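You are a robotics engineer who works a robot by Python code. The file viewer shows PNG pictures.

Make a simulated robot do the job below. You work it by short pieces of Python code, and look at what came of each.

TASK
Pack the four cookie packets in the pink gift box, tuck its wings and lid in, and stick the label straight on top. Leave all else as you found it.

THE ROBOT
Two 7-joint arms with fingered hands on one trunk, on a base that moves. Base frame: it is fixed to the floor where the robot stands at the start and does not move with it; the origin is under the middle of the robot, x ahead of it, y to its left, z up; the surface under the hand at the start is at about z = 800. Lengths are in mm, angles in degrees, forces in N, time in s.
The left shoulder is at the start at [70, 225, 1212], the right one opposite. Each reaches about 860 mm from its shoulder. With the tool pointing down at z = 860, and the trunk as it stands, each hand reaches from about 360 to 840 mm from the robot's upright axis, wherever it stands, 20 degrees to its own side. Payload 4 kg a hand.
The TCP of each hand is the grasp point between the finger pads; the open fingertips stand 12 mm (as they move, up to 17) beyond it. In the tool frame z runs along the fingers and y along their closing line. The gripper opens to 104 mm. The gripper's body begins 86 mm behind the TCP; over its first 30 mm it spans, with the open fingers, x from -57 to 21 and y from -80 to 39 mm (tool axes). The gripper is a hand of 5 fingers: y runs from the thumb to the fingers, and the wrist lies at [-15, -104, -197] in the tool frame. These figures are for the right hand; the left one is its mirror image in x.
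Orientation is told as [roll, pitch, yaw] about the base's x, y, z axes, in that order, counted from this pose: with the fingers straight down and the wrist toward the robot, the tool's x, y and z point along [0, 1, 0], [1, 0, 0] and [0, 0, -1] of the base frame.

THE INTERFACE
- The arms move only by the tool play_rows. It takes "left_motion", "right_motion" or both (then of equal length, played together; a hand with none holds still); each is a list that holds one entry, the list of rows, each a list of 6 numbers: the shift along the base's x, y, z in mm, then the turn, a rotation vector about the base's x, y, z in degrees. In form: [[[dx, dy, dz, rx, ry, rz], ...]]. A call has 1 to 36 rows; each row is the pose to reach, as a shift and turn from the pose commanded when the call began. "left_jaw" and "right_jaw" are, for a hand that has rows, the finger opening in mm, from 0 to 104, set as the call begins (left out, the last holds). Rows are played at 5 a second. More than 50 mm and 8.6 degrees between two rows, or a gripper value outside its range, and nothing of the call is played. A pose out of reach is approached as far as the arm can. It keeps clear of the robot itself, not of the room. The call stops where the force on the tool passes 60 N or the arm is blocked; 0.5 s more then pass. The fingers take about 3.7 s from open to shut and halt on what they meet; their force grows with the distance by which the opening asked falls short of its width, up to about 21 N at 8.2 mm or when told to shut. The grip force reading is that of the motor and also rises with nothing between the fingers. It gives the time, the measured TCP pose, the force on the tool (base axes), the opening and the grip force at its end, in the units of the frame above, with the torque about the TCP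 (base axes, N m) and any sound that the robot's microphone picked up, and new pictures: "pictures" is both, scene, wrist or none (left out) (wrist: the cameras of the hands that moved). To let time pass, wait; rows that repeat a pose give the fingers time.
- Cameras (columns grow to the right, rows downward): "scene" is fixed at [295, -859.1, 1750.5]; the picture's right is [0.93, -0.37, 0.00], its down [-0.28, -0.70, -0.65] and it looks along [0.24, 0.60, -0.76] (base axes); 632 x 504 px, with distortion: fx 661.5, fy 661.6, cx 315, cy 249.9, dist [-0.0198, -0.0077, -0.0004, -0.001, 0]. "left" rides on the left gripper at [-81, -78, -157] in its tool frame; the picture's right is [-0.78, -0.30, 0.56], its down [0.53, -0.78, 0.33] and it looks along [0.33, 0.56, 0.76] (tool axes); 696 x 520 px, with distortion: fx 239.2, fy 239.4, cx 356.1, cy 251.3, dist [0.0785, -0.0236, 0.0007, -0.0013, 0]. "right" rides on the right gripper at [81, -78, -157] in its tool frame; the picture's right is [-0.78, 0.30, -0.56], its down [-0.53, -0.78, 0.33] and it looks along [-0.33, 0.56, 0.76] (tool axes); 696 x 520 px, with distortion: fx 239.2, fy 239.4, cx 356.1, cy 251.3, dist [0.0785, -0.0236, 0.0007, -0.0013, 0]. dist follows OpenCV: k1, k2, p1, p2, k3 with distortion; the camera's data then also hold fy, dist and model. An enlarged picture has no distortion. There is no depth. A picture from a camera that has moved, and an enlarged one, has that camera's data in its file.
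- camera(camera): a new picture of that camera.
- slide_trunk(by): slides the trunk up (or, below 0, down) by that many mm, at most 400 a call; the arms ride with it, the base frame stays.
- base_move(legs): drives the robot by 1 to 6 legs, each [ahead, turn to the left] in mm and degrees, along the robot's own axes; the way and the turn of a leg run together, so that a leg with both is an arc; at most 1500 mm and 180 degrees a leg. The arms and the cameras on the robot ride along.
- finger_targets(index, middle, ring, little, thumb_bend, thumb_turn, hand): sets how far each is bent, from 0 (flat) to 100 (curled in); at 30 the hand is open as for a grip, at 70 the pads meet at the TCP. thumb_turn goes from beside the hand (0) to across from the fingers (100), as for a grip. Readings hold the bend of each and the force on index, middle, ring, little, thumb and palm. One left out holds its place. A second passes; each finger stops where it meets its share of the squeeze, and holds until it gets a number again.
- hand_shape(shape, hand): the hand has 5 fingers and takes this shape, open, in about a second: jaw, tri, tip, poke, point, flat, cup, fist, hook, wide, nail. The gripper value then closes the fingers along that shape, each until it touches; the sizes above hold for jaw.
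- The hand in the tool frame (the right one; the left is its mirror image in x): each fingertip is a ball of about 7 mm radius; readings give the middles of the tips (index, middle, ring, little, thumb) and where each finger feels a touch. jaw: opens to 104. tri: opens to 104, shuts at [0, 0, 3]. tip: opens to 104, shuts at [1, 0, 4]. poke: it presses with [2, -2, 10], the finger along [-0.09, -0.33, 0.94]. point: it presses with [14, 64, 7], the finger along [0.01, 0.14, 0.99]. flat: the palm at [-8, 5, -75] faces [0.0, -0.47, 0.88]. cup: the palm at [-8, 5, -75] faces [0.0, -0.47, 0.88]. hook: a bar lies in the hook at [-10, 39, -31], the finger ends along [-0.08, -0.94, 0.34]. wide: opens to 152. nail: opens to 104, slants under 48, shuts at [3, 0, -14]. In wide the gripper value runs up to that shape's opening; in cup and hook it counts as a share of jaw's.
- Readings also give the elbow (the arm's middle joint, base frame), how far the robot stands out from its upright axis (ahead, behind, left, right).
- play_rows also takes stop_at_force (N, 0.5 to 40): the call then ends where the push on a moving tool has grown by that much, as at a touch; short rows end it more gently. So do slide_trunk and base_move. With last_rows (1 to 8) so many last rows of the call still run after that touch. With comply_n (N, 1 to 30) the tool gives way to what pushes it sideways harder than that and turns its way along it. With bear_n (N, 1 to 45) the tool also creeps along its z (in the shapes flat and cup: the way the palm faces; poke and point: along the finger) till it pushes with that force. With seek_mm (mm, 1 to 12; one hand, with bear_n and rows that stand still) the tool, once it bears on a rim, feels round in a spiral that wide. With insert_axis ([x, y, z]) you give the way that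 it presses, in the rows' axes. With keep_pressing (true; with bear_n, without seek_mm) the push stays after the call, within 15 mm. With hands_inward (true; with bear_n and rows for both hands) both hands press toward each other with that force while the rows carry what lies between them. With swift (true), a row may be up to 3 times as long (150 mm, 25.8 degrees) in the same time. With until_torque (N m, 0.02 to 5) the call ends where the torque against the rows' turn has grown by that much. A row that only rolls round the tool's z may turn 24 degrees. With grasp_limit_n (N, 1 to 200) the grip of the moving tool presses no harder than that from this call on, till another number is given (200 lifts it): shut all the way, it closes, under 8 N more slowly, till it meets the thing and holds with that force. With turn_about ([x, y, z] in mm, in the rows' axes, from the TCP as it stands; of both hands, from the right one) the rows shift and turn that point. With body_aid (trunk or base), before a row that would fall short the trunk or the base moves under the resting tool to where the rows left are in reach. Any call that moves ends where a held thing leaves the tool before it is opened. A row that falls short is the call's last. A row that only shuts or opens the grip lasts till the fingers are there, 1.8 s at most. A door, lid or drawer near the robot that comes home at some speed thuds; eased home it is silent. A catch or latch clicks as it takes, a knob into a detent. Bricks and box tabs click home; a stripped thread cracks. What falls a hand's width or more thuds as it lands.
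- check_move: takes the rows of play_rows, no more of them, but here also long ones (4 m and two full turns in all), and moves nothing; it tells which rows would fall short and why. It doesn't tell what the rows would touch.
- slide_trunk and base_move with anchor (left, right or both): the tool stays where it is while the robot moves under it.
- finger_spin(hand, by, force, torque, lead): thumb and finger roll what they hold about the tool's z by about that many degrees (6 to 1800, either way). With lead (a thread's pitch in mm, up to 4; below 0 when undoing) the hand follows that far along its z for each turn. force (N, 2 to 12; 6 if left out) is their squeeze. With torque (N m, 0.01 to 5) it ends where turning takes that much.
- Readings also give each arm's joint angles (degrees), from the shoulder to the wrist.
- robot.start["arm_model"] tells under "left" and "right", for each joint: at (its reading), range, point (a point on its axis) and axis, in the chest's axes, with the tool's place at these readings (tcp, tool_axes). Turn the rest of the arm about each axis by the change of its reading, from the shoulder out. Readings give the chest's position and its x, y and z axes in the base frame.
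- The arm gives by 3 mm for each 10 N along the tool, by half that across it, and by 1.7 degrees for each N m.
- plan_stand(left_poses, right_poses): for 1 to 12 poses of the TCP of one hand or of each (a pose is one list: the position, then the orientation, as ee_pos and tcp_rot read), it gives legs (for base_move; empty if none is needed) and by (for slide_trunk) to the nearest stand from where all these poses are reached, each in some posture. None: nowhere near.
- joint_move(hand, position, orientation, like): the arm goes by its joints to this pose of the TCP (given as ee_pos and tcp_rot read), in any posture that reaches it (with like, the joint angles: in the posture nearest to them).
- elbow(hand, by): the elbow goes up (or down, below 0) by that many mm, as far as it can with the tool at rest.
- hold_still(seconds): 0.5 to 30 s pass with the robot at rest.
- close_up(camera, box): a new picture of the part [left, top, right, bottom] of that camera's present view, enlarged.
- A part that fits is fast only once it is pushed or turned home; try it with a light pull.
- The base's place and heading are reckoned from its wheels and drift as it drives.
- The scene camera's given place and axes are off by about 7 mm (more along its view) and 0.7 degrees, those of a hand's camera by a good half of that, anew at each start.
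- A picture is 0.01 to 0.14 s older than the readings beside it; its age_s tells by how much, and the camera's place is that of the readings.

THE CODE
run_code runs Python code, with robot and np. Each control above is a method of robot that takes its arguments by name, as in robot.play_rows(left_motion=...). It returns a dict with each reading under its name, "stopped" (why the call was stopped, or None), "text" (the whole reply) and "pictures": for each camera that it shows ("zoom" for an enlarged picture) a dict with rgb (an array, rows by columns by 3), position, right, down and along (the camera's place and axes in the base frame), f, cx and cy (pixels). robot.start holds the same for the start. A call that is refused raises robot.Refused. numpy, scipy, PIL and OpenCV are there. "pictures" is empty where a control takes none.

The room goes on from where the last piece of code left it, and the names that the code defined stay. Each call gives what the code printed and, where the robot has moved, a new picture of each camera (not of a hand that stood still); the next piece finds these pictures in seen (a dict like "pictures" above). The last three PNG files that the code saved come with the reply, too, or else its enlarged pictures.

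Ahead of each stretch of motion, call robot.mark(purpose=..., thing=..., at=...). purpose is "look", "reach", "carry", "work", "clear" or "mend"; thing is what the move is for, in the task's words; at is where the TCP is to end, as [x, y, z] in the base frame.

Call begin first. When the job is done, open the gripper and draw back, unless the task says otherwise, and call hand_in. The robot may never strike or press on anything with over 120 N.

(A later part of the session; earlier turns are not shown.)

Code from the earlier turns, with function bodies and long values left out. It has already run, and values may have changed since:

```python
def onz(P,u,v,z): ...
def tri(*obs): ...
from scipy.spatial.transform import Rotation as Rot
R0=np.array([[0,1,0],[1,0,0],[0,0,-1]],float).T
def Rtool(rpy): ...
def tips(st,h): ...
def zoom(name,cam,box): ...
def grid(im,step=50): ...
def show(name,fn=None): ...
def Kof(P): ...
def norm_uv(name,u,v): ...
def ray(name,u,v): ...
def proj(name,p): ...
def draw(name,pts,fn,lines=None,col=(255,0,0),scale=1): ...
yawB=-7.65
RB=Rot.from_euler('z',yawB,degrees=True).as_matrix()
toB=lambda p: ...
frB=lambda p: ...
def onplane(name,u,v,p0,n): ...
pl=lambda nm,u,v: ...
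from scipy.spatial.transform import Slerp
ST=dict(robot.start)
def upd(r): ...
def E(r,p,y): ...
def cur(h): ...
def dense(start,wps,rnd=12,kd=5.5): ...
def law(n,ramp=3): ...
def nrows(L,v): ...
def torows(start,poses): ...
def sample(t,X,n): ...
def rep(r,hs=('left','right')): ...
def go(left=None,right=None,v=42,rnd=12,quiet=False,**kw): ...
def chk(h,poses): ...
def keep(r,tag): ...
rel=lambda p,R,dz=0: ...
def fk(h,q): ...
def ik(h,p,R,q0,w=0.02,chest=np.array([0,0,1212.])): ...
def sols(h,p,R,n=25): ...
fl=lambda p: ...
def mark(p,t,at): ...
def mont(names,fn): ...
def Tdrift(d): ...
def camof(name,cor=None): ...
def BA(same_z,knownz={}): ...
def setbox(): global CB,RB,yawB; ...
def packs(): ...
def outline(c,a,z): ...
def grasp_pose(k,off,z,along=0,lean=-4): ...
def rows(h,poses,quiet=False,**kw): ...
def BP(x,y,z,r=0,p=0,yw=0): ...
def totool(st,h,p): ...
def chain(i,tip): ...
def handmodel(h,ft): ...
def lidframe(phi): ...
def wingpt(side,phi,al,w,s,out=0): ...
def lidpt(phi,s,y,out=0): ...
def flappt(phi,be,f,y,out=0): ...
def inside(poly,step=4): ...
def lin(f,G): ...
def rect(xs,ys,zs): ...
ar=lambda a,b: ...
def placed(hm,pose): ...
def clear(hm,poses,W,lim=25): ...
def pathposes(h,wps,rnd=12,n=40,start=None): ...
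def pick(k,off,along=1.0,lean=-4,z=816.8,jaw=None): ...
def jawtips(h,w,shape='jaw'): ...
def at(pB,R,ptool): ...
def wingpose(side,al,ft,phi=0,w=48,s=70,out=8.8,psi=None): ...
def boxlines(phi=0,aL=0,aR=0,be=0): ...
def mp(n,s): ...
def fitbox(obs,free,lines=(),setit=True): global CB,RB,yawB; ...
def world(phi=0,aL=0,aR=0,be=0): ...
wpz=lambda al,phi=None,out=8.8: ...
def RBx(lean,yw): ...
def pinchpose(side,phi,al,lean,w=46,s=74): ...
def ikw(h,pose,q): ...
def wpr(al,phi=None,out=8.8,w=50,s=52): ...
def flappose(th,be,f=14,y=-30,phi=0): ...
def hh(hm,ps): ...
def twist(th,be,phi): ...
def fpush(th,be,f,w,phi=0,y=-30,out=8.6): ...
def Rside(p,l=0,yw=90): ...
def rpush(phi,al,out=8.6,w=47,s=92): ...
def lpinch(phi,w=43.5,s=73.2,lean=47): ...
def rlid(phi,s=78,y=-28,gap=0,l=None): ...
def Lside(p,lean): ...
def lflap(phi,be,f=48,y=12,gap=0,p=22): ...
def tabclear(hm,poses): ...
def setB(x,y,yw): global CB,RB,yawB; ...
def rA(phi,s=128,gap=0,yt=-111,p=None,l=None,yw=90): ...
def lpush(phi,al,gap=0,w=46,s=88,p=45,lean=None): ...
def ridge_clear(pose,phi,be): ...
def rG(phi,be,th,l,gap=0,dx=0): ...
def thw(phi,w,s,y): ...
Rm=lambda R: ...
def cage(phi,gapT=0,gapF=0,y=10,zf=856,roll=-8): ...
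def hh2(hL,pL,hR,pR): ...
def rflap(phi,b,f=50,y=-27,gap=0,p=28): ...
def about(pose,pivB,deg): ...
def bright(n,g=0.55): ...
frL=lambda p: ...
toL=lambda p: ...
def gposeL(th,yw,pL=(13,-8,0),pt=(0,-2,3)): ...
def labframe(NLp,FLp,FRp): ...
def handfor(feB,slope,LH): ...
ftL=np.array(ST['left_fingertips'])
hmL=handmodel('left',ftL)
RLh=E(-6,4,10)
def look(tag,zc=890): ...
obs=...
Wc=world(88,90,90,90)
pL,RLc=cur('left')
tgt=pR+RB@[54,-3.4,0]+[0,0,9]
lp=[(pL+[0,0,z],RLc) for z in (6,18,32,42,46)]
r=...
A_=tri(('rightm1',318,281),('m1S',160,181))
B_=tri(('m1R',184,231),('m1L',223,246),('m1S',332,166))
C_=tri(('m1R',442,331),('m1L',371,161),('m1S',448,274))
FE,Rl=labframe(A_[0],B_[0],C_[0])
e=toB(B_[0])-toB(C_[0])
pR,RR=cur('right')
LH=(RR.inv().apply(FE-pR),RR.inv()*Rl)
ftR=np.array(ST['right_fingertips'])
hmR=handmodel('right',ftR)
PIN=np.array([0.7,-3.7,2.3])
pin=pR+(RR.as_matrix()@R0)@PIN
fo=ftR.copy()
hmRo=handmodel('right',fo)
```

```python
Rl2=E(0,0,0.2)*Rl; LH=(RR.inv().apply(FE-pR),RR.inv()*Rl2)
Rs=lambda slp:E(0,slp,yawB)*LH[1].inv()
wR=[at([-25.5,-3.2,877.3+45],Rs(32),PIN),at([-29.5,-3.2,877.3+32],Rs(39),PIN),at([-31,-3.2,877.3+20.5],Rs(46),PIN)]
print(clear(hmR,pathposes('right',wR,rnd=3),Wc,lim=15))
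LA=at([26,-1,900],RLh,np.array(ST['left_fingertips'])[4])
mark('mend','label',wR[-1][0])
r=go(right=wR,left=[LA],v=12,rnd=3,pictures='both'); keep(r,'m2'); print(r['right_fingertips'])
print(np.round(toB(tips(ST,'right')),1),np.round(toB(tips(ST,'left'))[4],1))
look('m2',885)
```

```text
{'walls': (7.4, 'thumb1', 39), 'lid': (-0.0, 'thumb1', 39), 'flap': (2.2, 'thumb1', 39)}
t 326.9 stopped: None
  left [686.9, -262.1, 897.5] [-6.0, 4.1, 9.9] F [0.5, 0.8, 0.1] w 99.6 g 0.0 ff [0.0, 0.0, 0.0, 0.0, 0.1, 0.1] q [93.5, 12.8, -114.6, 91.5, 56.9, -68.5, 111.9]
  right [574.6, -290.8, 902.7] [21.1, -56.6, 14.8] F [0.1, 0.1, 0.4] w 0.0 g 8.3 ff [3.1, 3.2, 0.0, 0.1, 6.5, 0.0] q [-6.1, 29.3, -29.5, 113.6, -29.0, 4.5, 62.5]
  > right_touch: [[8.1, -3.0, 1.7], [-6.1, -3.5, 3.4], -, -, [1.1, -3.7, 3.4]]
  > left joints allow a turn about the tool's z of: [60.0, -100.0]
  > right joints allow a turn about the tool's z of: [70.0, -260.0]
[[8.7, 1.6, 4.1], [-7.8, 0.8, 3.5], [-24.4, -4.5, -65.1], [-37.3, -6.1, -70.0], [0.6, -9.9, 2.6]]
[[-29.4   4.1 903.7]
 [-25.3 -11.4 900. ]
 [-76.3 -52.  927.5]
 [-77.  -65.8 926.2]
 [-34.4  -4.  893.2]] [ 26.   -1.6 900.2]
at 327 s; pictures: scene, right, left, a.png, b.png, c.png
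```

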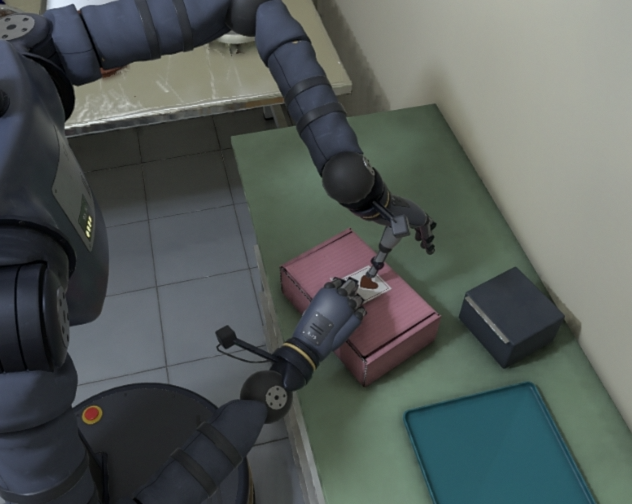

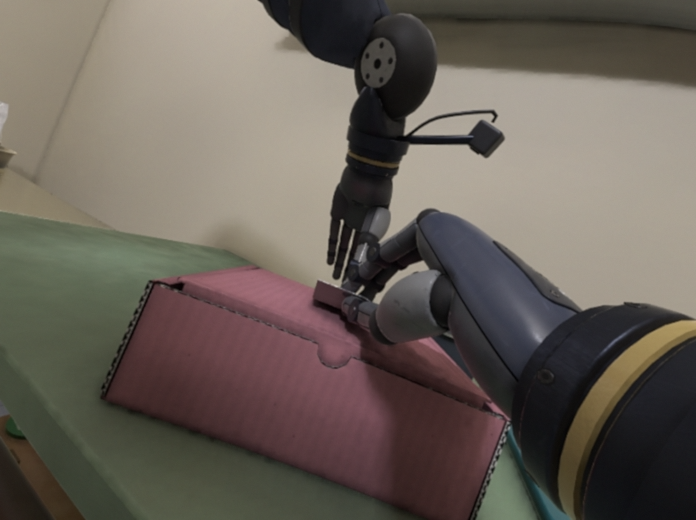

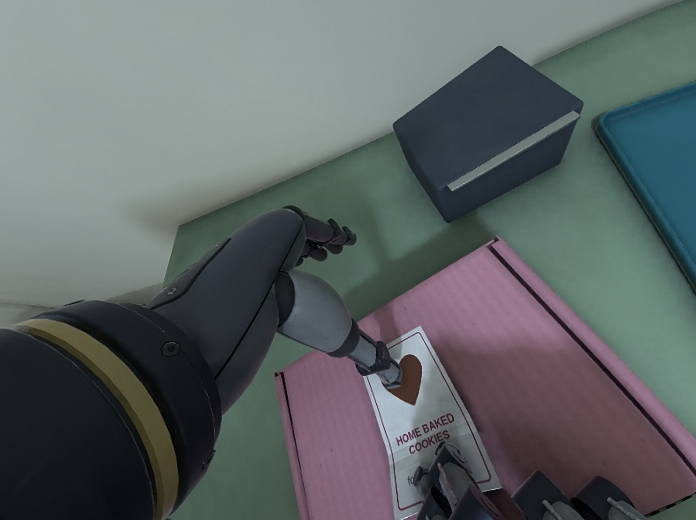

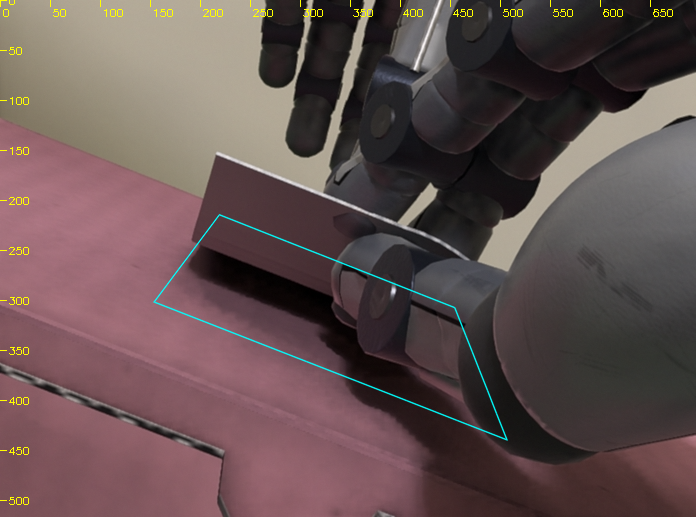

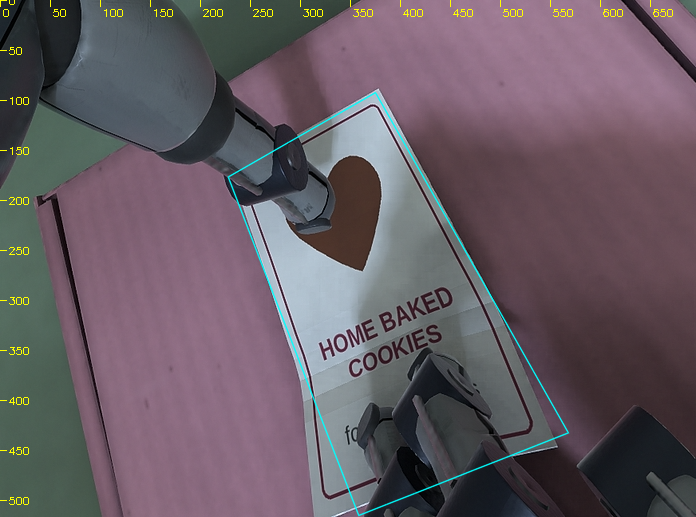

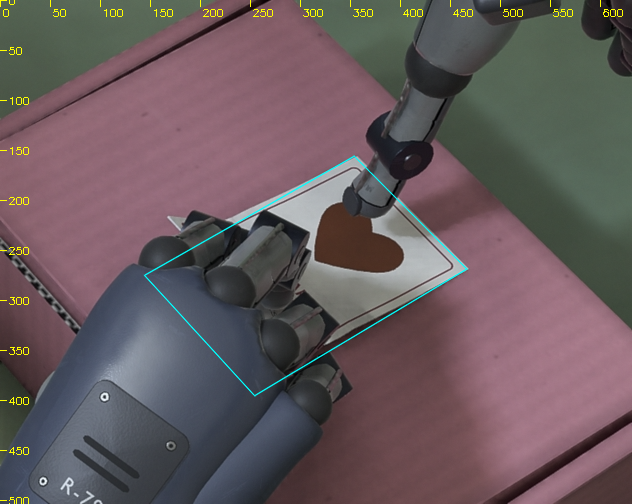

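```python
pL,RLc=cur('left')
mark('work','label',pL+[0,0,-17])
d=RB@[0.5,1.0,0]
rw=[[d[0],d[1],-3,0,0,0]]*9
r=upd(robot.play_rows(left_motion=[[fl(x) for x in rw]],bear_n=11,keep_pressing=True)); rep(r)
print(np.round(toB(tips(ST,'left'))[4],1))
if r['left_finger forces'][4]>6:
    pR,RR=cur('right')
    tgt=pR+RB@[-24,0,0]+[0,0,0.5]
    mark('clear','label',tgt)
    r=upd(robot.finger_targets(index=56,middle=56,hand='right')); rep(r); print(r['right_fingertips'])
    r=go(right=[(tgt,RR)],v=5,stop_at_force=4.5,pictures='both'); keep(r,'m3'); rep(r,['left'])
    print(np.round(toB(tips(ST,'right')),1),np.round(toB(tips(ST,'left'))[4],1))
look('m3',885)
```

```text
t 329.2 stopped: None
  left [686.7, -262.9, 876.1] [-6.2, 4.8, 9.8] F [3.6, 0.7, 9.4] w 98.7 g 0.1 ff [0.1, 0.1, 0.1, 0.1, 9.5, 0.0] q [90.8, 12.2, -114.9, 89.3, 55.4, -67.0, 111.9]
  right [574.1, -290.7, 903.1] [21.0, -56.6, 14.8] F [-0.5, 0.1, -0.2] w 0.0 g 8.1 ff [3.2, 3.3, 0.1, 0.0, 6.7, 0.1] q [-6.2, 29.3, -29.4, 113.6, -29.0, 4.6, 62.5]
  > left_mean force: [1.57, 0.58, 6.3]
  > left_still pressing with: 11
  > left_touch: [-, -, -, -, [1.2, -61.4, 4.8]]
  > right_mean force: [-0.18, -0.09, -0.19]
  > right_touch: [[9.2, -3.0, 1.6], [-5.9, -4.3, 2.9], -, -, [0.7, -3.2, 2.4]]
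  > left joints allow a turn about the tool's z of: [60.0, -100.0]
[ 23.7  -1.3 881.5]
t 330.5 stopped: None
  left [687.0, -263.4, 874.6] [-6.2, 4.8, 9.9] F [4.0, 1.7, 9.2] w 100.9 g 0.0 ff [0.0, 0.0, 0.1, 0.1, 9.9, 0.0] q [90.5, 12.1, -114.9, 88.8, 55.2, -66.9, 111.8]
  right [574.4, -290.5, 903.0] [21.0, -56.6, 14.8] F [-0.1, 0.0, 0.0] w 8.4 g 0.7 ff [0.0, 0.0, 0.0, 0.0, 1.0, 0.0] q [-6.1, 29.3, -29.5, 113.6, -29.0, 4.5, 62.5]
  > left_mean force: [3.93, 1.19, 8.76]
  > left_still pressing with: 11
  > left_touch: [-, -, -, -, [0.9, -66.2, 3.1]]
  > right_mean force: [-0.15, -0.22, 0.15]
  > right_touch: [-, -, -, -, [-0.3, -3.4, 4.4]]
[[9.9, 11.8, 4.8], [-5.8, 12.6, 3.4], [-24.4, -4.5, -65.1], [-36.2, -6.5, -69.5], [0.5, -10.0, 3.0]]
t 332.3 stopped: stopped in row 6 (right hand): the force on the tool changed by as much as was asked; the commanded pose now lies on the row's line, as far along as the tool got
  right [560.8, -294.4, 902.5] [21.0, -56.6, 14.8] F [0.8, -0.9, -0.2] w 19.8 g 0.4 ff [0.0, 0.0, 0.0, 0.0, 0.4, 0.0] q [-9.1, 29.9, -27.9, 115.4, -28.9, 5.4, 61.7]
  > left_still pressing with: 11
  > left_touch: [-, -, -, -, [0.7, -71.7, -0.1]]
  > right_touch: [-, -, -, -, [0.0, -3.0, 3.7]]
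  > right joints allow a turn about the tool's z of: [70.0, -260.0]
  > stopped in row 6 (right hand): the force on the tool changed by as much as was asked; the commanded pose now lies on the row's line, as far along as the tool got
t 332.3 stopped: stopped in row 6 (right hand): the force on the tool changed by as much as was asked; the commanded pose now lies on the row's line, as far along as the tool got
  left [684.5, -266.1, 870.2] [-6.2, 5.0, 10.0] F [-2.1, -1.9, 7.3] w 101.1 g 0.0 ff [0.1, 0.0, 0.0, 0.0, 7.2, 0.1] q [90.1, 11.8, -115.0, 88.8, 55.0, -66.9, 112.2]
  > left_still pressing with: 11
  > left_touch: [-, -, -, -, [0.7, -71.7, -0.1]]
  > right_touch: [-, -, -, -, [0.0, -3.0, 3.7]]
  > right joints allow a turn about the tool's z of: [70.0, -260.0]
  > stopped in row 6 (right hand): the force on the tool changed by as much as was asked; the commanded pose now lies on the row's line, as far along as the tool got
[[-32.6   8.5 921.5]
 [-27.5  -7.2 915.8]
 [-90.6 -52.  927.4]
 [-91.5 -64.6 925.6]
 [-49.8  -4.2 893.6]] [ 10.6  -1.7 881.8]
at 332 s; pictures: scene, right, left, a.png, b.png, c.png
```

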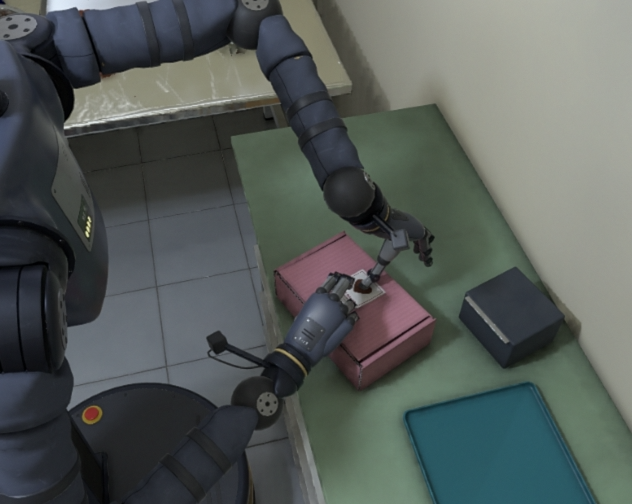

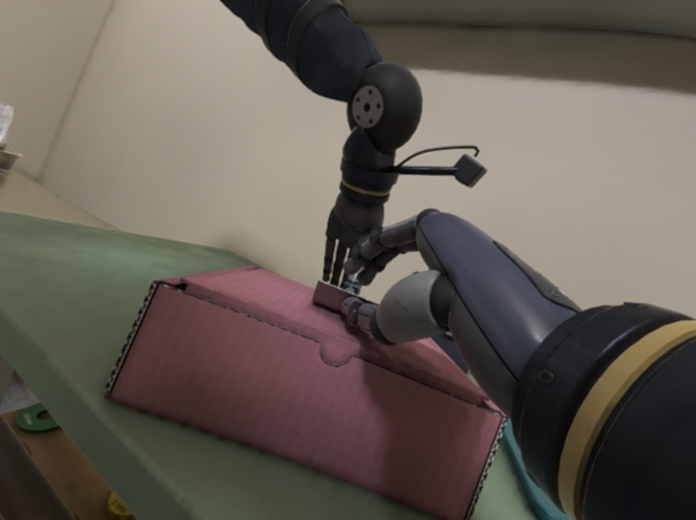

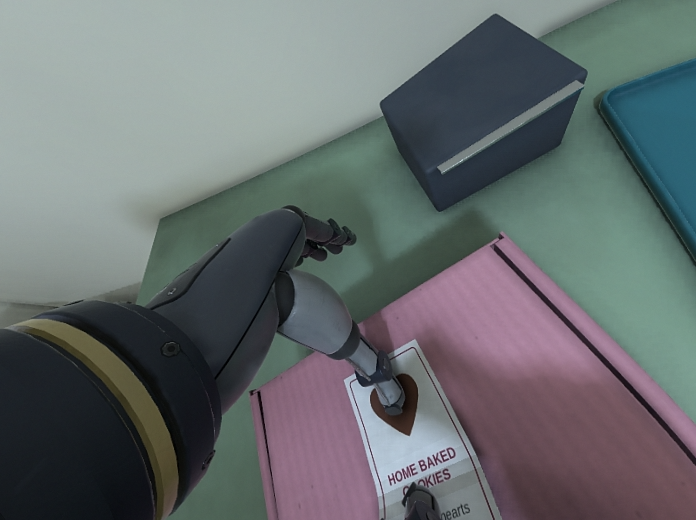

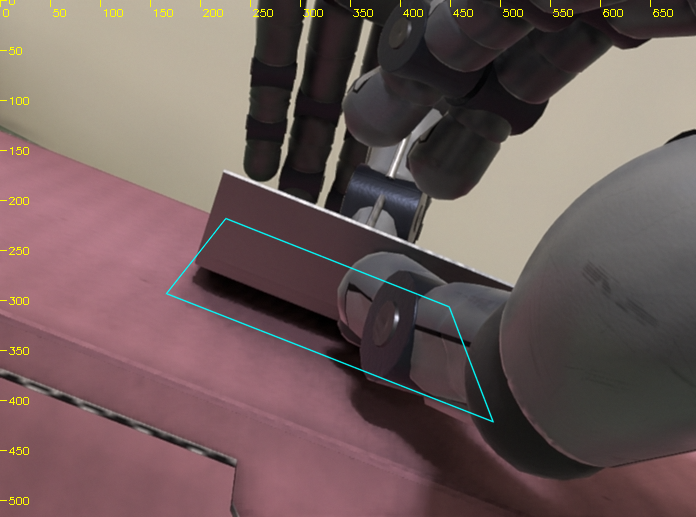

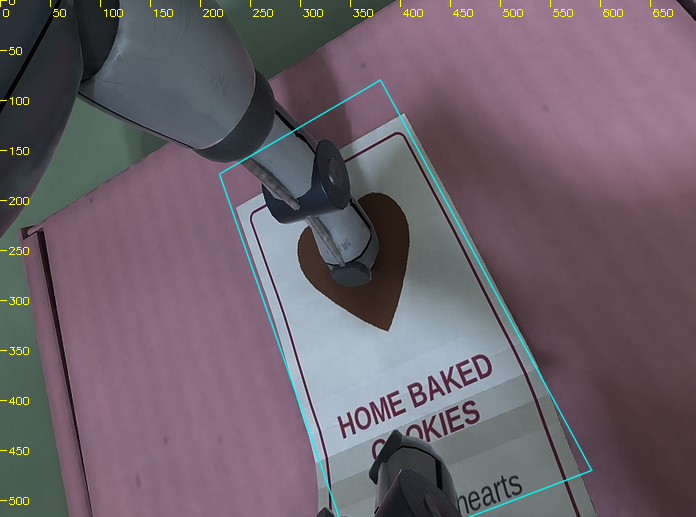

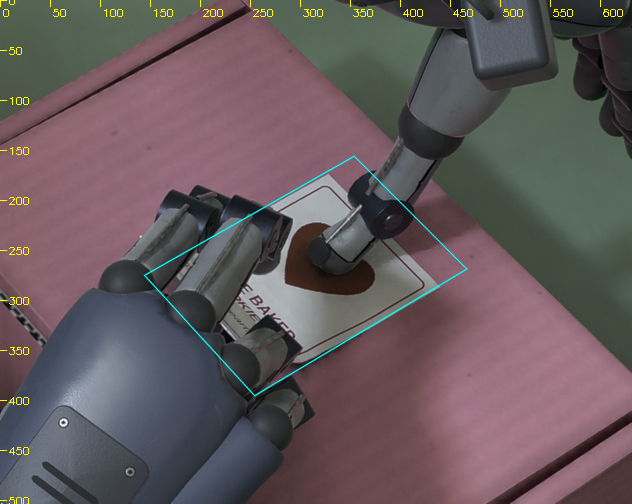

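```python
r=robot.camera(camera='left'); keep(r,'m4'); print(r['text'][:1500])
zoom('t3','scene',[265,215,455,390])
c=proj('rightm3',tips(ST,'right')[4:5])[0]; zoom('t1','right',[c[0]-50,c[1]-38,c[0]+35,c[1]+26])
zoom('t2','left',[335,385,515,519])
mont([bright('t1',.55)],'a.png'); mont([bright('t2',.8)],'b.png'); show('t3','c.png')
for w in (0,12,30,50,70,104):
    c=chain(4,jawtips('right',w,'tri')[4]); d=np.array(c[3])-c[2]; print(w,np.round(np.array(c),0).tolist(),round(np.degrees(np.arctan2(d[1],d[2])),1))
```

```text
taken
0 [[0.0, -26.0, -88.0], [0.0, -32.0, -43.0], [0.0, -21.0, -13.0], [0.0, -8.0, 3.0]] 39.9
12 [[0.0, -26.0, -88.0], [0.0, -36.0, -44.0], [0.0, -27.0, -13.0], [0.0, -14.0, 3.0]] 39.2
30 [[0.0, -26.0, -88.0], [0.0, -41.0, -46.0], [0.0, -35.0, -14.0], [0.0, -23.0, 3.0]] 35.8
50 [[0.0, -26.0, -88.0], [0.0, -46.0, -48.0], [0.0, -43.0, -16.0], [0.0, -33.0, 3.0]] 29.5
70 [[0.0, -26.0, -88.0], [0.0, -49.0, -49.0], [0.0, -50.0, -17.0], [0.0, -43.0, 2.0]] 20.4
104 [[0.0, -26.0, -88.0], [0.0, -50.0, -50.0], [0.0, -59.0, -19.0], [0.0, -60.0, 2.0]] -4.0
at 332 s; pictures: a.png, b.png, c.png
```

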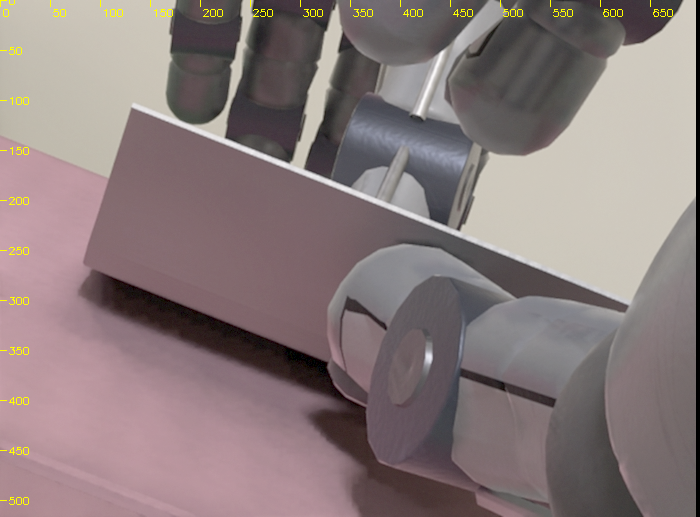

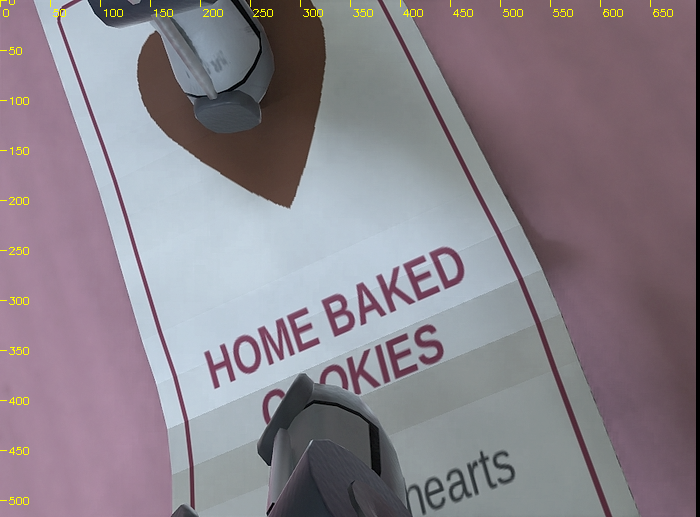

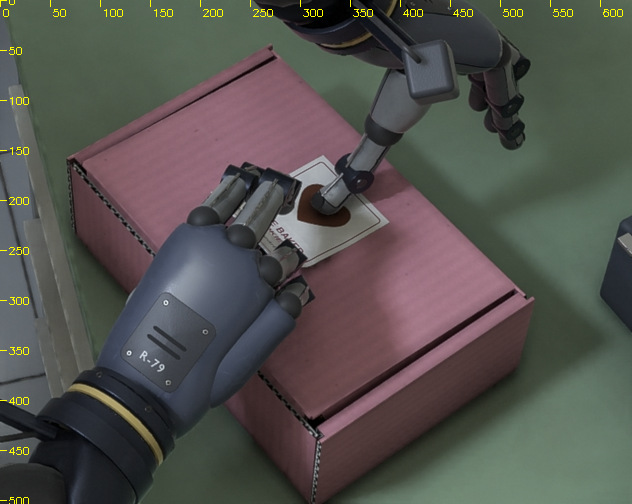

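```python
print('m2 NL',np.round(toB(tri(('m2R',217,152),('m2S',166,216))[0]),1),'FR',np.round(toB(tri(('m2L',378,89),('m2S',468,268))[0]),1), 'NR', np.round(toB(onplane('m2L',558,447,frB([0,-30,0]),RB[:,1])),1))
for u,v in [(440,205),(497,301),(505,318),(515,345)]: print(' m2 right edge',np.round(toB(onplane('m2L',u,v,frB([0,-30.5,0]),RB[:,1])),1))
for u,v in [(265,275),(297,365),(302,400),(305,440),(313,510)]: print(' m2 left edge',np.round(toB(onplane('m2L',u,v,frB([0,29.7,0]),RB[:,1])),1))
obs=[('FLo','t3',66,159),('BLo','t3',270,46),('BRo','t3',535,299),('FRo','t3',319,437),('BLo','m3L',21,229),('BRo','leftm3',503,232)]
s=fitbox(obs,['x','y','yaw'])
Wc=world(88,90,90,90)
TG=[frB([x,y,877+(45-x)*.02]) for x,y in [(45,30),(45,-30),(-45,-30),(-45,30),(45,30)]]
x=tri(('m3R',223,171),('m3S',140,236)); print('NL',np.round(toB(x[0]),1),x[1])
for nm,a,b in (('FL',(237,208),(331,174)),('FR',(404,114),(440,286))):
    x=tri(('m3L',*a),('m3S',*b)); print(nm,np.round(toB(x[0]),1),x[1])
for u,v in [(34,0),(100,180),(140,330),(157,380),(167,430),(171,475),(172,515)]: print(' left edge',np.round(toB(onplane('t2',u,v,frB([0,29.7,0]),RB[:,1])),1),np.round(toB(onz('t2',u,v,877.5)),1))
print(np.round(toB(tips(ST,'right')),1),np.round(toB(tips(ST,'left'))[4],1),ST['left_bend'],ST['right_bend'])
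```

```text
m2 NL [-35.9  30.5 903. ] FR [ 44.8 -31.4 878.8] NR [-40.6 -30.  899.2]
 m2 right edge [  8.9 -30.5 879.2]
 m2 right edge [-16.9 -30.5 876.1]
 m2 right edge [-20.5 -30.5 878.6]
 m2 right edge [-24.9 -30.5 885.7]
 m2 left edge [ 13.5  29.7 878.8]
 m2 left edge [-10.4  29.7 880.9]
 m2 left edge [-17.4  29.7 886. ]
 m2 left edge [-24.1  29.7 892.8]
 m2 left edge [-34.7  29.7 901.7]
{'x': 592.3, 'y': -281.6, 'yaw': 14.9, 'phi': 59.0, 'aL': 92.0, 'aR': 102.1, 'be': 106.5} [1.2 1.3 0.4 3.  1.6 0.9]
NL [-35.8  30.3 902.2] [0.5 0.5]
FL [ 45.4  28.9 876.7] [0. 0.]
FR [ 44.5 -30.4 877.1] [0.5 0.5]
 left edge [ 45.7  29.7 875.7] [ 45.5  28.7 877.5]
 left edge [ 16.5  29.7 875.9] [ 16.5  28.8 877.5]
 left edge [ -2.9  29.7 880.5] [ -3.3  31.4 877.5]
 left edge [ -9.   29.7 880.8] [ -9.6  31.6 877.5]
 left edge [-14.1  29.7 883. ] [-15.3  32.9 877.5]
 left edge [-17.8  29.7 886.2] [-20.1  34.8 877.5]
 left edge [-20.7  29.7 889.4] [-24.1  36.8 877.5]
[[-21.2   9.6 921.5]
 [-16.2  -6.1 915.8]
 [-79.7 -50.4 927.4]
 [-80.7 -63.  925.6]
 [-38.4  -3.  893.6]] [ 22.   -0.9 881.8] [31.0, 30.0, 30.0, 32.0, 0.0, 97.0] [56.0, 57.0, 100.0, 100.0, 67.0, 100.0]
at 332 s; pictures: none, as the robot has not moved
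```

```python
pR,RR=cur('right'); ftR=np.array(ST['right_fingertips']); hmR=handmodel('right',ftR); hmLn=handmodel('left',np.array(ST['left_fingertips']))
th0=toB(tips(ST,'right')[4]); print(th0)
def rollpose(deg,x,z): return at([x,th0[1],z],Rot.from_rotvec(RB[:,1]*deg,degrees=True)*RR,ftR[4])
for dg in (0,15,25,30,35,40,45):
    P=rollpose(dg,-38.4-6*dg/35,893.6-4.5*dg/35)
    print(dg,np.round(P[1].as_euler('xyz',degrees=True)),clear(hmR,[P],Wc,lim=12),hh2(hmLn,cur('left'),hmR,P),np.round(toB(ftR[:2]@(P[1].as_matrix()@R0).T+P[0])).tolist(),np.round(ikw('right',P,np.array(ST['right_joint angles']))[0]))
_=chk('right',[rollpose(dg,-38.4-6*dg/35,893.6-4.5*dg/35) for dg in (8,16,24,32,40)])
```

```text
[-38.4  -3.  893.6]
0 [ 21. -57.  15.] {'walls': (6.2, 'thumb1', 0), 'lid': (-0.2, 'thumb1', 0), 'flap': (1.1, 'thumb1', 0)} (28, 'thumb1', 'middle2') [[-21.0, 10.0, 922.0], [-16.0, -6.0, 916.0]] [ -9.  30. -28. 115. -29.   6.  62.]
15 [ 21. -42.  15.] {'walls': (10.7, 'thumb1', 0), 'lid': (3.0, 'thumb1', 0), 'flap': (5.6, 'thumb1', 0)} (24, 'thumb1', 'middle2') [[-17.0, 10.0, 914.0], [-14.0, -6.0, 907.0]] [  5.  43. -43. 122. -12. -17.  62.]
25 [ 21. -32.  15.] {'lid': (3.4, 'thumb2', 0), 'flap': (7.1, 'thumb1', 0)} (20, 'thumb1', 'middle1') [[-15.0, 10.0, 908.0], [-13.0, -6.0, 901.0]] [ 14.  46. -49. 124.   5. -28.  56.]
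30 [ 21. -27.  15.] {'lid': (2.8, 'thumb2', 0), 'flap': (7.8, 'thumb1', 0)} (17, 'thumb1', 'middle1') [[-15.0, 10.0, 905.0], [-13.0, -6.0, 898.0]] [ 18.  46. -50. 125.  13. -34.  52.]
35 [ 21. -22.  15.] {'lid': (2.1, 'thumb2', 0), 'flap': (8.7, 'thumb1', 0)} (15, 'thumb1', 'middle1') [[-14.0, 10.0, 902.0], [-13.0, -6.0, 895.0]] [ 20.  45. -50. 125.  21. -40.  49.]
40 [ 21. -17.  15.] {'lid': (1.4, 'thumb2', 0), 'flap': (9.5, 'thumb1', 0)} (13, 'thumb1', 'middle1') [[-14.0, 10.0, 899.0], [-14.0, -6.0, 891.0]] [ 22.  43. -49. 124.  27. -46.  46.]
45 [ 21. -12.  15.] {'lid': (0.7, 'thumb2', 0), 'flap': (10.3, 'thumb1', 0)} (12, 'thumb2', 'middle1') [[-14.0, 10.0, 895.0], [-15.0, -6.0, 888.0]] [ 24.  41. -47. 123.  33. -53.  43.]
every row is in reach
right fingertips at the last pose, as now bent (base frame): [[577.0, -276.0, 899.0], [581.0, -291.0, 891.0], [553.0, -345.0, 941.0], [554.0, -357.0, 941.0], [550.0, -296.0, 888.0]]
at 332 s; pictures: scene
```

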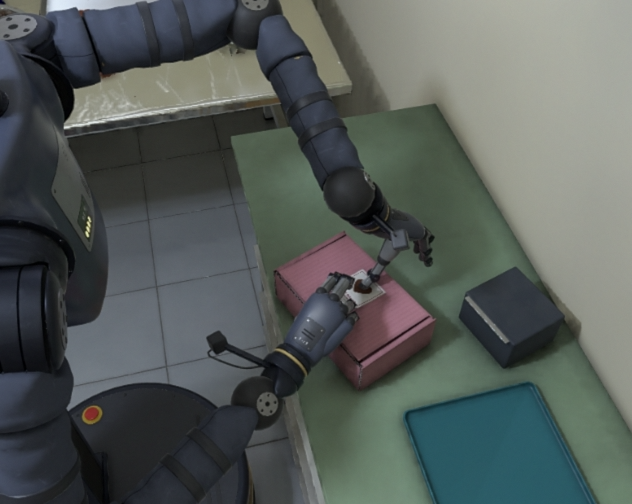

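```python
seq=[(2,-38.8,893.5),(6,-39.6,893.1),(11,-40.6,892.6),(16,-41.6,892.1),(21,-42.6,891.6),(26,-43.6,891.1),(31,-44.8,890.7),(34.5,-46.5,890.4),(36.5,-49,890.3),(37,-52,890.3),(37,-55,890.3),(37,-57,890.3)]
ps=[rollpose(*s) for s in seq]
mark('mend','label',ps[-1][0])
r=rows('right',ps,stop_at_force=7,pictures='both'); keep(r,'m5'); rep(r,['left'])
print(np.round(toB(tips(ST,'right')),1),np.round(toB(tips(ST,'left'))[4],1),r['right_fingertips'][4])
look('m5',885)
```

```text
t 335.7 stopped: None
  right [546.8, -296.9, 895.2] [21.0, -19.5, 14.8] F [0.0, 1.0, -0.1] w 19.7 g 0.0 ff [0.0, 0.0, 0.0, 0.0, 0.0, 0.1] q [32.1, 51.6, -63.8, 127.4, 16.4, -39.6, 63.5]
  > left_still pressing with: 11
  > left_touch: [-, -, -, -, [1.9, -71.8, -0.2]]
  > right joints allow a turn about the tool's z of: [80.0, -190.0]
t 335.7 stopped: None
  left [683.8, -265.5, 870.6] [-6.2, 5.3, 10.1] F [0.0, -1.7, 13.4] w 101.1 g 0.1 ff [0.1, 0.0, 0.1, 0.0, 12.0, 0.0] q [89.9, 11.7, -114.8, 88.4, 55.4, -66.8, 111.9]
  > left_still pressing with: 11
  > left_touch: [-, -, -, -, [1.9, -71.8, -0.2]]
  > right joints allow a turn about the tool's z of: [80.0, -190.0]
[[-23.8   3.8 901.9]
 [-22.8 -12.  896.3]
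 [-69.6 -49.2 942.7]
 [-71.4 -61.8 942. ]
 [-55.5  -1.7 891. ]] [ 21.6  -0.3 882.6] [0.8, -8.6, 1.8]
at 336 s; pictures: scene, right, a.png, b.png, c.png
```

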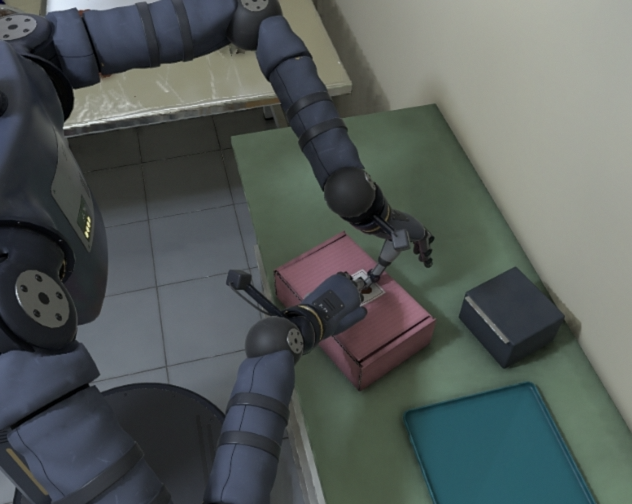

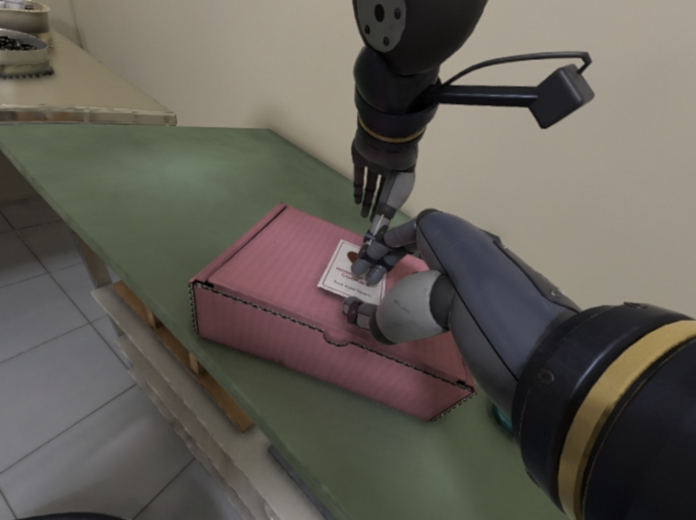

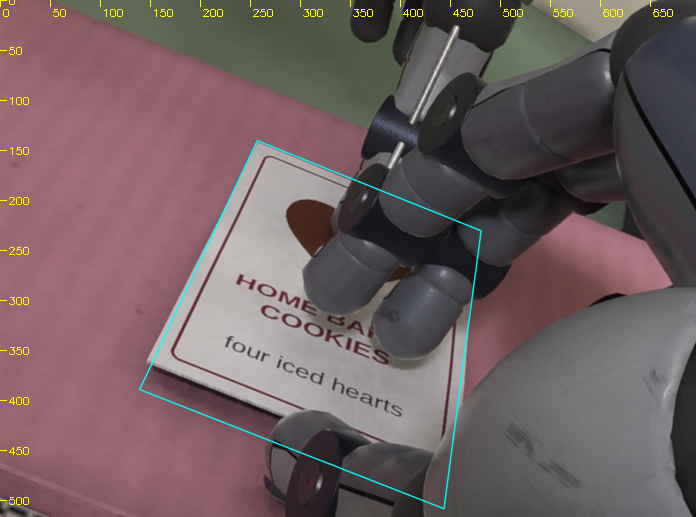

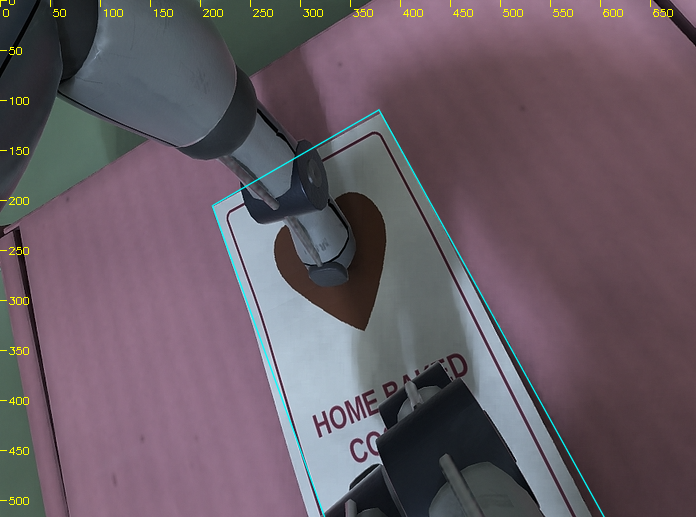

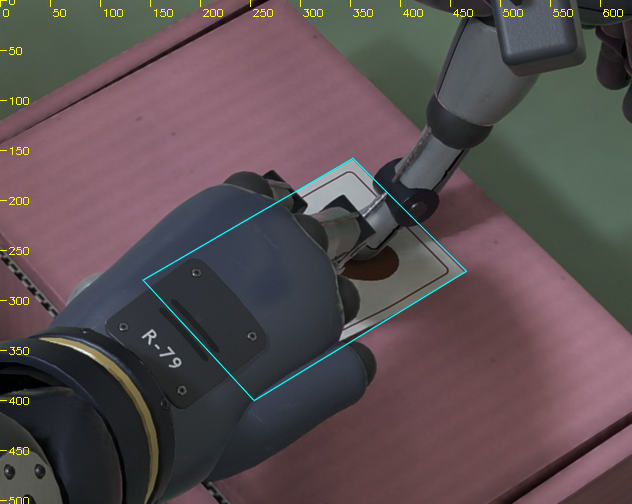

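```python
pL,RLc=cur('left'); pR,RR=cur('right')
Rv=E(2,-5,22)
ftc=np.array([[8.7,1.6,4.1],[-7.8,0.8,3.5],[-24.4,-4.5,-65.1],[-37.3,-6.1,-70.0],[0.6,-9.9,2.6]]); hmc=handmodel('right',ftc)
wL=[(pL+[3,0,45],RLc),(np.array([690,-215,985.]),RLc),(np.array([650,-90,1010.]),RLc)]
D1=at([2,0,894],Rv,[0,0,4])
wR=[(pR+[0,0,8],Slerp([0,1],Rot.concatenate([RR,Rv]))(0.45)),(D1[0]+[-3,0,6],Rv),D1]
a=pathposes('right',wR,n=24); b=pathposes('left',wL,n=24)
print([hh2(hmLn,y,hmR if i<8 else hmc,x) for i,(x,y) in enumerate(zip(a,b))][1::2])
print(clear(hmc,a,Wc,lim=15))
_=chk('right',a[3::4]); _=chk('left',b[3::4])
```

```text
[(24, 'thumb2', 'middle1'), (23, 'thumb2', 'middle1'), (28, 'thumb2', 'middle1'), (39, 'thumb2', 'index0'), (64, 'thumb2', 'index0'), (71, 'thumb2', 'index0'), (79, 'thumb2', 'index0'), (92, 'thumb2', 'index0'), (108, 'thumb2', 'index0'), (127, 'thumb2', 'palm'), (147, 'thumb2', 'palm'), (152, 'cam', 'cam')]
{'walls': (11.8, 'thumb2', 0), 'lid': (2.5, 'thumb2', 0), 'flap': (6.9, 'thumb2', 0)}
every row is in reach
right fingertips at the last pose, as now bent (base frame): [[616.0, -267.0, 896.0], [622.0, -283.0, 895.0], [596.0, -311.0, 961.0], [598.0, -323.0, 965.0], [586.0, -285.0, 895.0]]
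every row is in reach
left fingertips at the last pose, as now bent (base frame): [[709.0, -85.0, 996.0], [707.0, -68.0, 994.0], [705.0, -51.0, 996.0], [700.0, -35.0, 1012.0], [581.0, -100.0, 1013.0]]
at 336 s; pictures: scene
```

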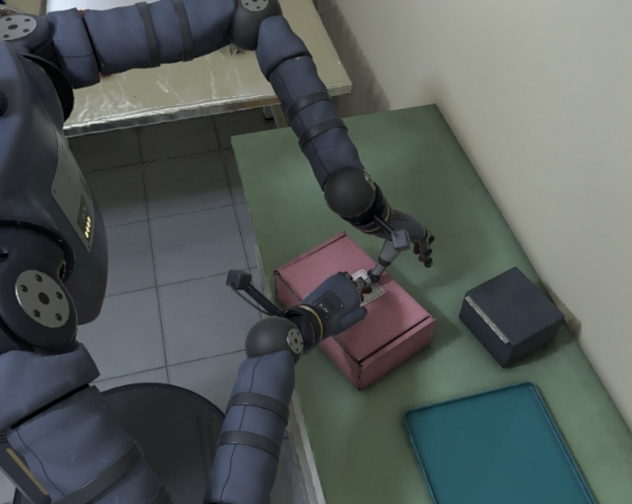

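```python
wR=[(pR+RB@[-1,0,0]+[0,0,12],Slerp([0,1],Rot.concatenate([RR,Rv]))(0.4)),(D1[0]+[-3,0,7],Rv),D1]
mark('reach','label',D1[0])
r=go(right=wR,left=wL,v=32,rnd=12,right_jaw=0)
print(np.round(toB(tips(ST,'right')),1)[[0,1,4]])
if not r['stopped']:
    mark('work','label',D1[0]+[0,0,-9])
    r=upd(robot.play_rows(right_motion=[[[0]*6]*7],bear_n=9,pictures='both')); rep(r,['right']); keep(r,'m6')
    print(np.round(toB(tips(ST,'right')),1)[[0,1,4]])
look('m6',880)
```

```text
t 339.2 stopped: None
  left [651.2, -88.8, 1003.4] [-6.0, 4.0, 10.0] F [-0.1, 0.9, -0.7] w 96.1 g 0.0 ff [0.0, 0.0, 0.0, 0.0, 0.1, 0.1] q [108.8, 46.3, -113.6, 120.5, 61.6, -72.2, 101.1]
  right [593.4, -282.4, 897.6] [2.4, -4.8, 21.7] F [0.3, -0.1, -0.2] w 0.0 g 2.9 ff [0.0, 0.1, 0.0, 0.0, 0.0, 0.0] q [52.3, 36.1, -71.4, 117.7, 32.3, -67.6, 48.7]
  > left joints allow a turn about the tool's z of: [240.0, -100.0]
  > right joints allow a turn about the tool's z of: [60.0, -210.0]
[[  6.4   8.  894.3]
 [  6.8  -9.  894.2]
 [ -2.1  -1.1 894.2]]
t 341.2 stopped: None
  right [593.3, -282.9, 888.4] [2.4, -5.0, 21.9] F [-2.0, -1.4, 7.2] w 0.0 g 7.8 ff [0.0, 0.1, 0.0, 0.1, 12.8, 0.0] q [51.4, 35.9, -71.7, 116.9, 31.3, -66.6, 48.6]
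  > left_mean force: [0.04, -0.15, 0.13]
  > right_mean force: [-1.43, -1.05, 5.62]
  > right_touch: [-, -, -, -, [2.4, -1.8, 8.2]]
  > right joints allow a turn about the tool's z of: [120.0, -210.0]
[[  4.5   6.9 886.4]
 [  6.7  -9.7 884.4]
 [ -1.1  -1.4 886.5]]
at 343 s; pictures: scene, right, left, a.png, b.png, c.png
```

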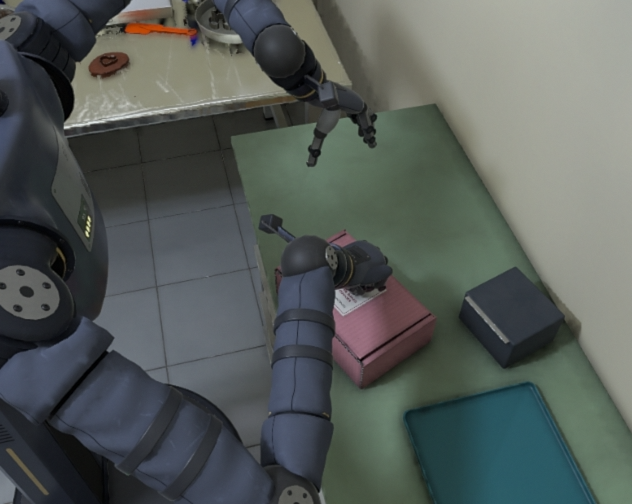

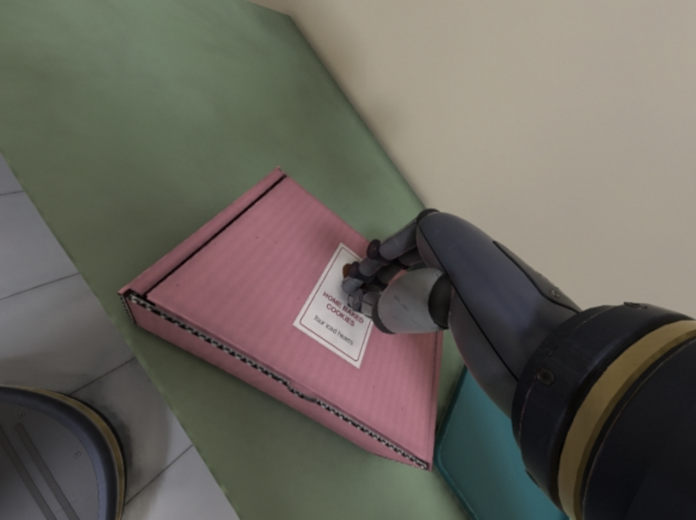

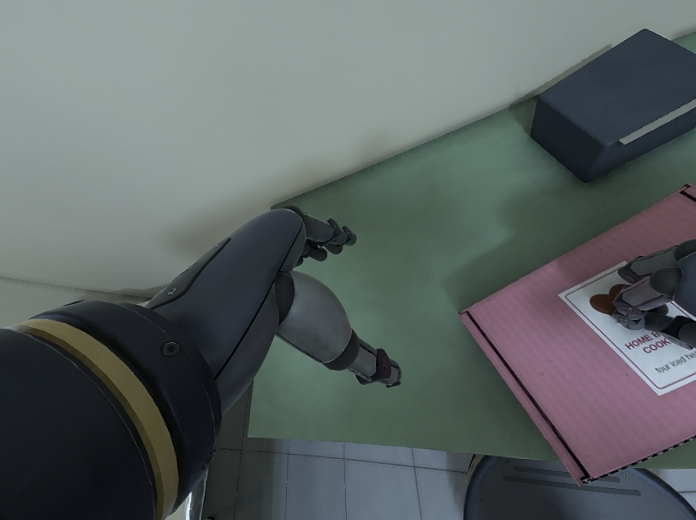

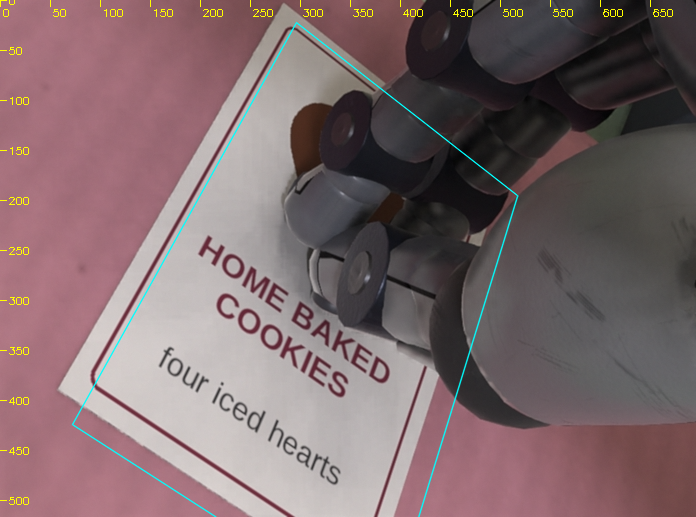

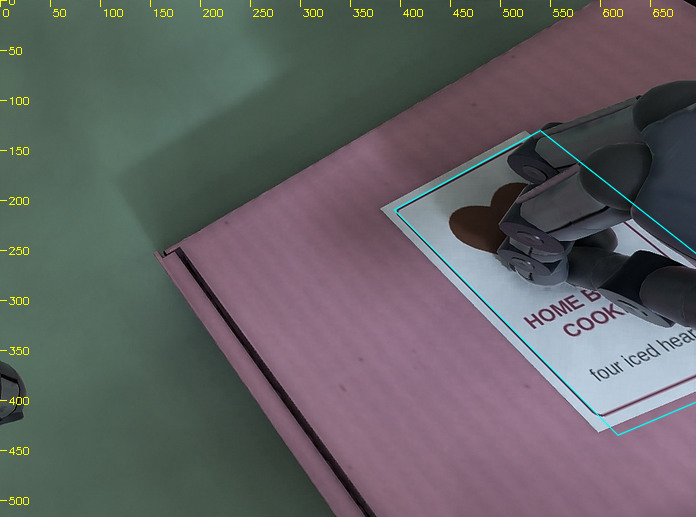

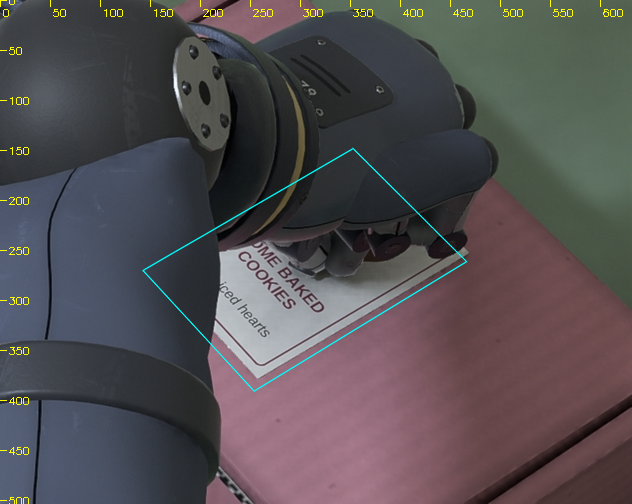

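```python
pR,RR=cur('right')
d=RB@[-29,3.5,0]
mark('work','label',pR+d+[0,0,0.5])
r=go(right=[(pR+[0,0,12],RR),(pR+d+[0,0,12],RR),(pR+d+[0,0,6.5],RR)],v=12,rnd=4)
print(np.round(toB(tips(ST,'right')),1)[[0,1,4]])
r=upd(robot.play_rows(right_motion=[[[0]*6]*8],bear_n=10,pictures='both')); rep(r,['right']); keep(r,'m7')
print(np.round(toB(tips(ST,'right')),1)[[0,1,4]])
look('m7',880)
```

```text
t 345.9 stopped: None
  right [565.1, -285.0, 891.5] [2.3, -4.9, 21.8] F [-0.3, -0.6, -0.2] w 0.0 g 3.2 ff [0.0, 0.0, 0.1, 0.0, 0.0, 0.0] q [49.3, 38.4, -71.7, 123.0, 29.2, -69.1, 51.0]
  > right joints allow a turn about the tool's z of: [60.0, -220.0]
[[-21.8  14.1 888.8]
 [-20.9  -5.1 886.9]
 [-29.9   3.8 889. ]]
t 348.1 stopped: None
  right [566.2, -286.1, 890.0] [2.3, -5.1, 21.8] F [-2.7, -1.5, 9.4] w 0.0 g 8.2 ff [0.0, 0.1, 0.1, 0.1, 17.3, 0.1] q [49.0, 38.3, -71.7, 122.6, 28.8, -68.6, 50.8]
  > left_mean force: [-0.01, -0.01, -0.11]
  > right_mean force: [-1.85, -1.85, 8.76]
  > right_touch: [-, -, -, -, [2.5, -1.4, 6.9]]
  > right joints allow a turn about the tool's z of: [60.0, -220.0]
[[-22.9  12.3 887.4]
 [-20.9  -6.2 886.4]
 [-28.3   2.7 888.1]]
at 350 s; pictures: scene, right, a.png, b.png, c.png
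```

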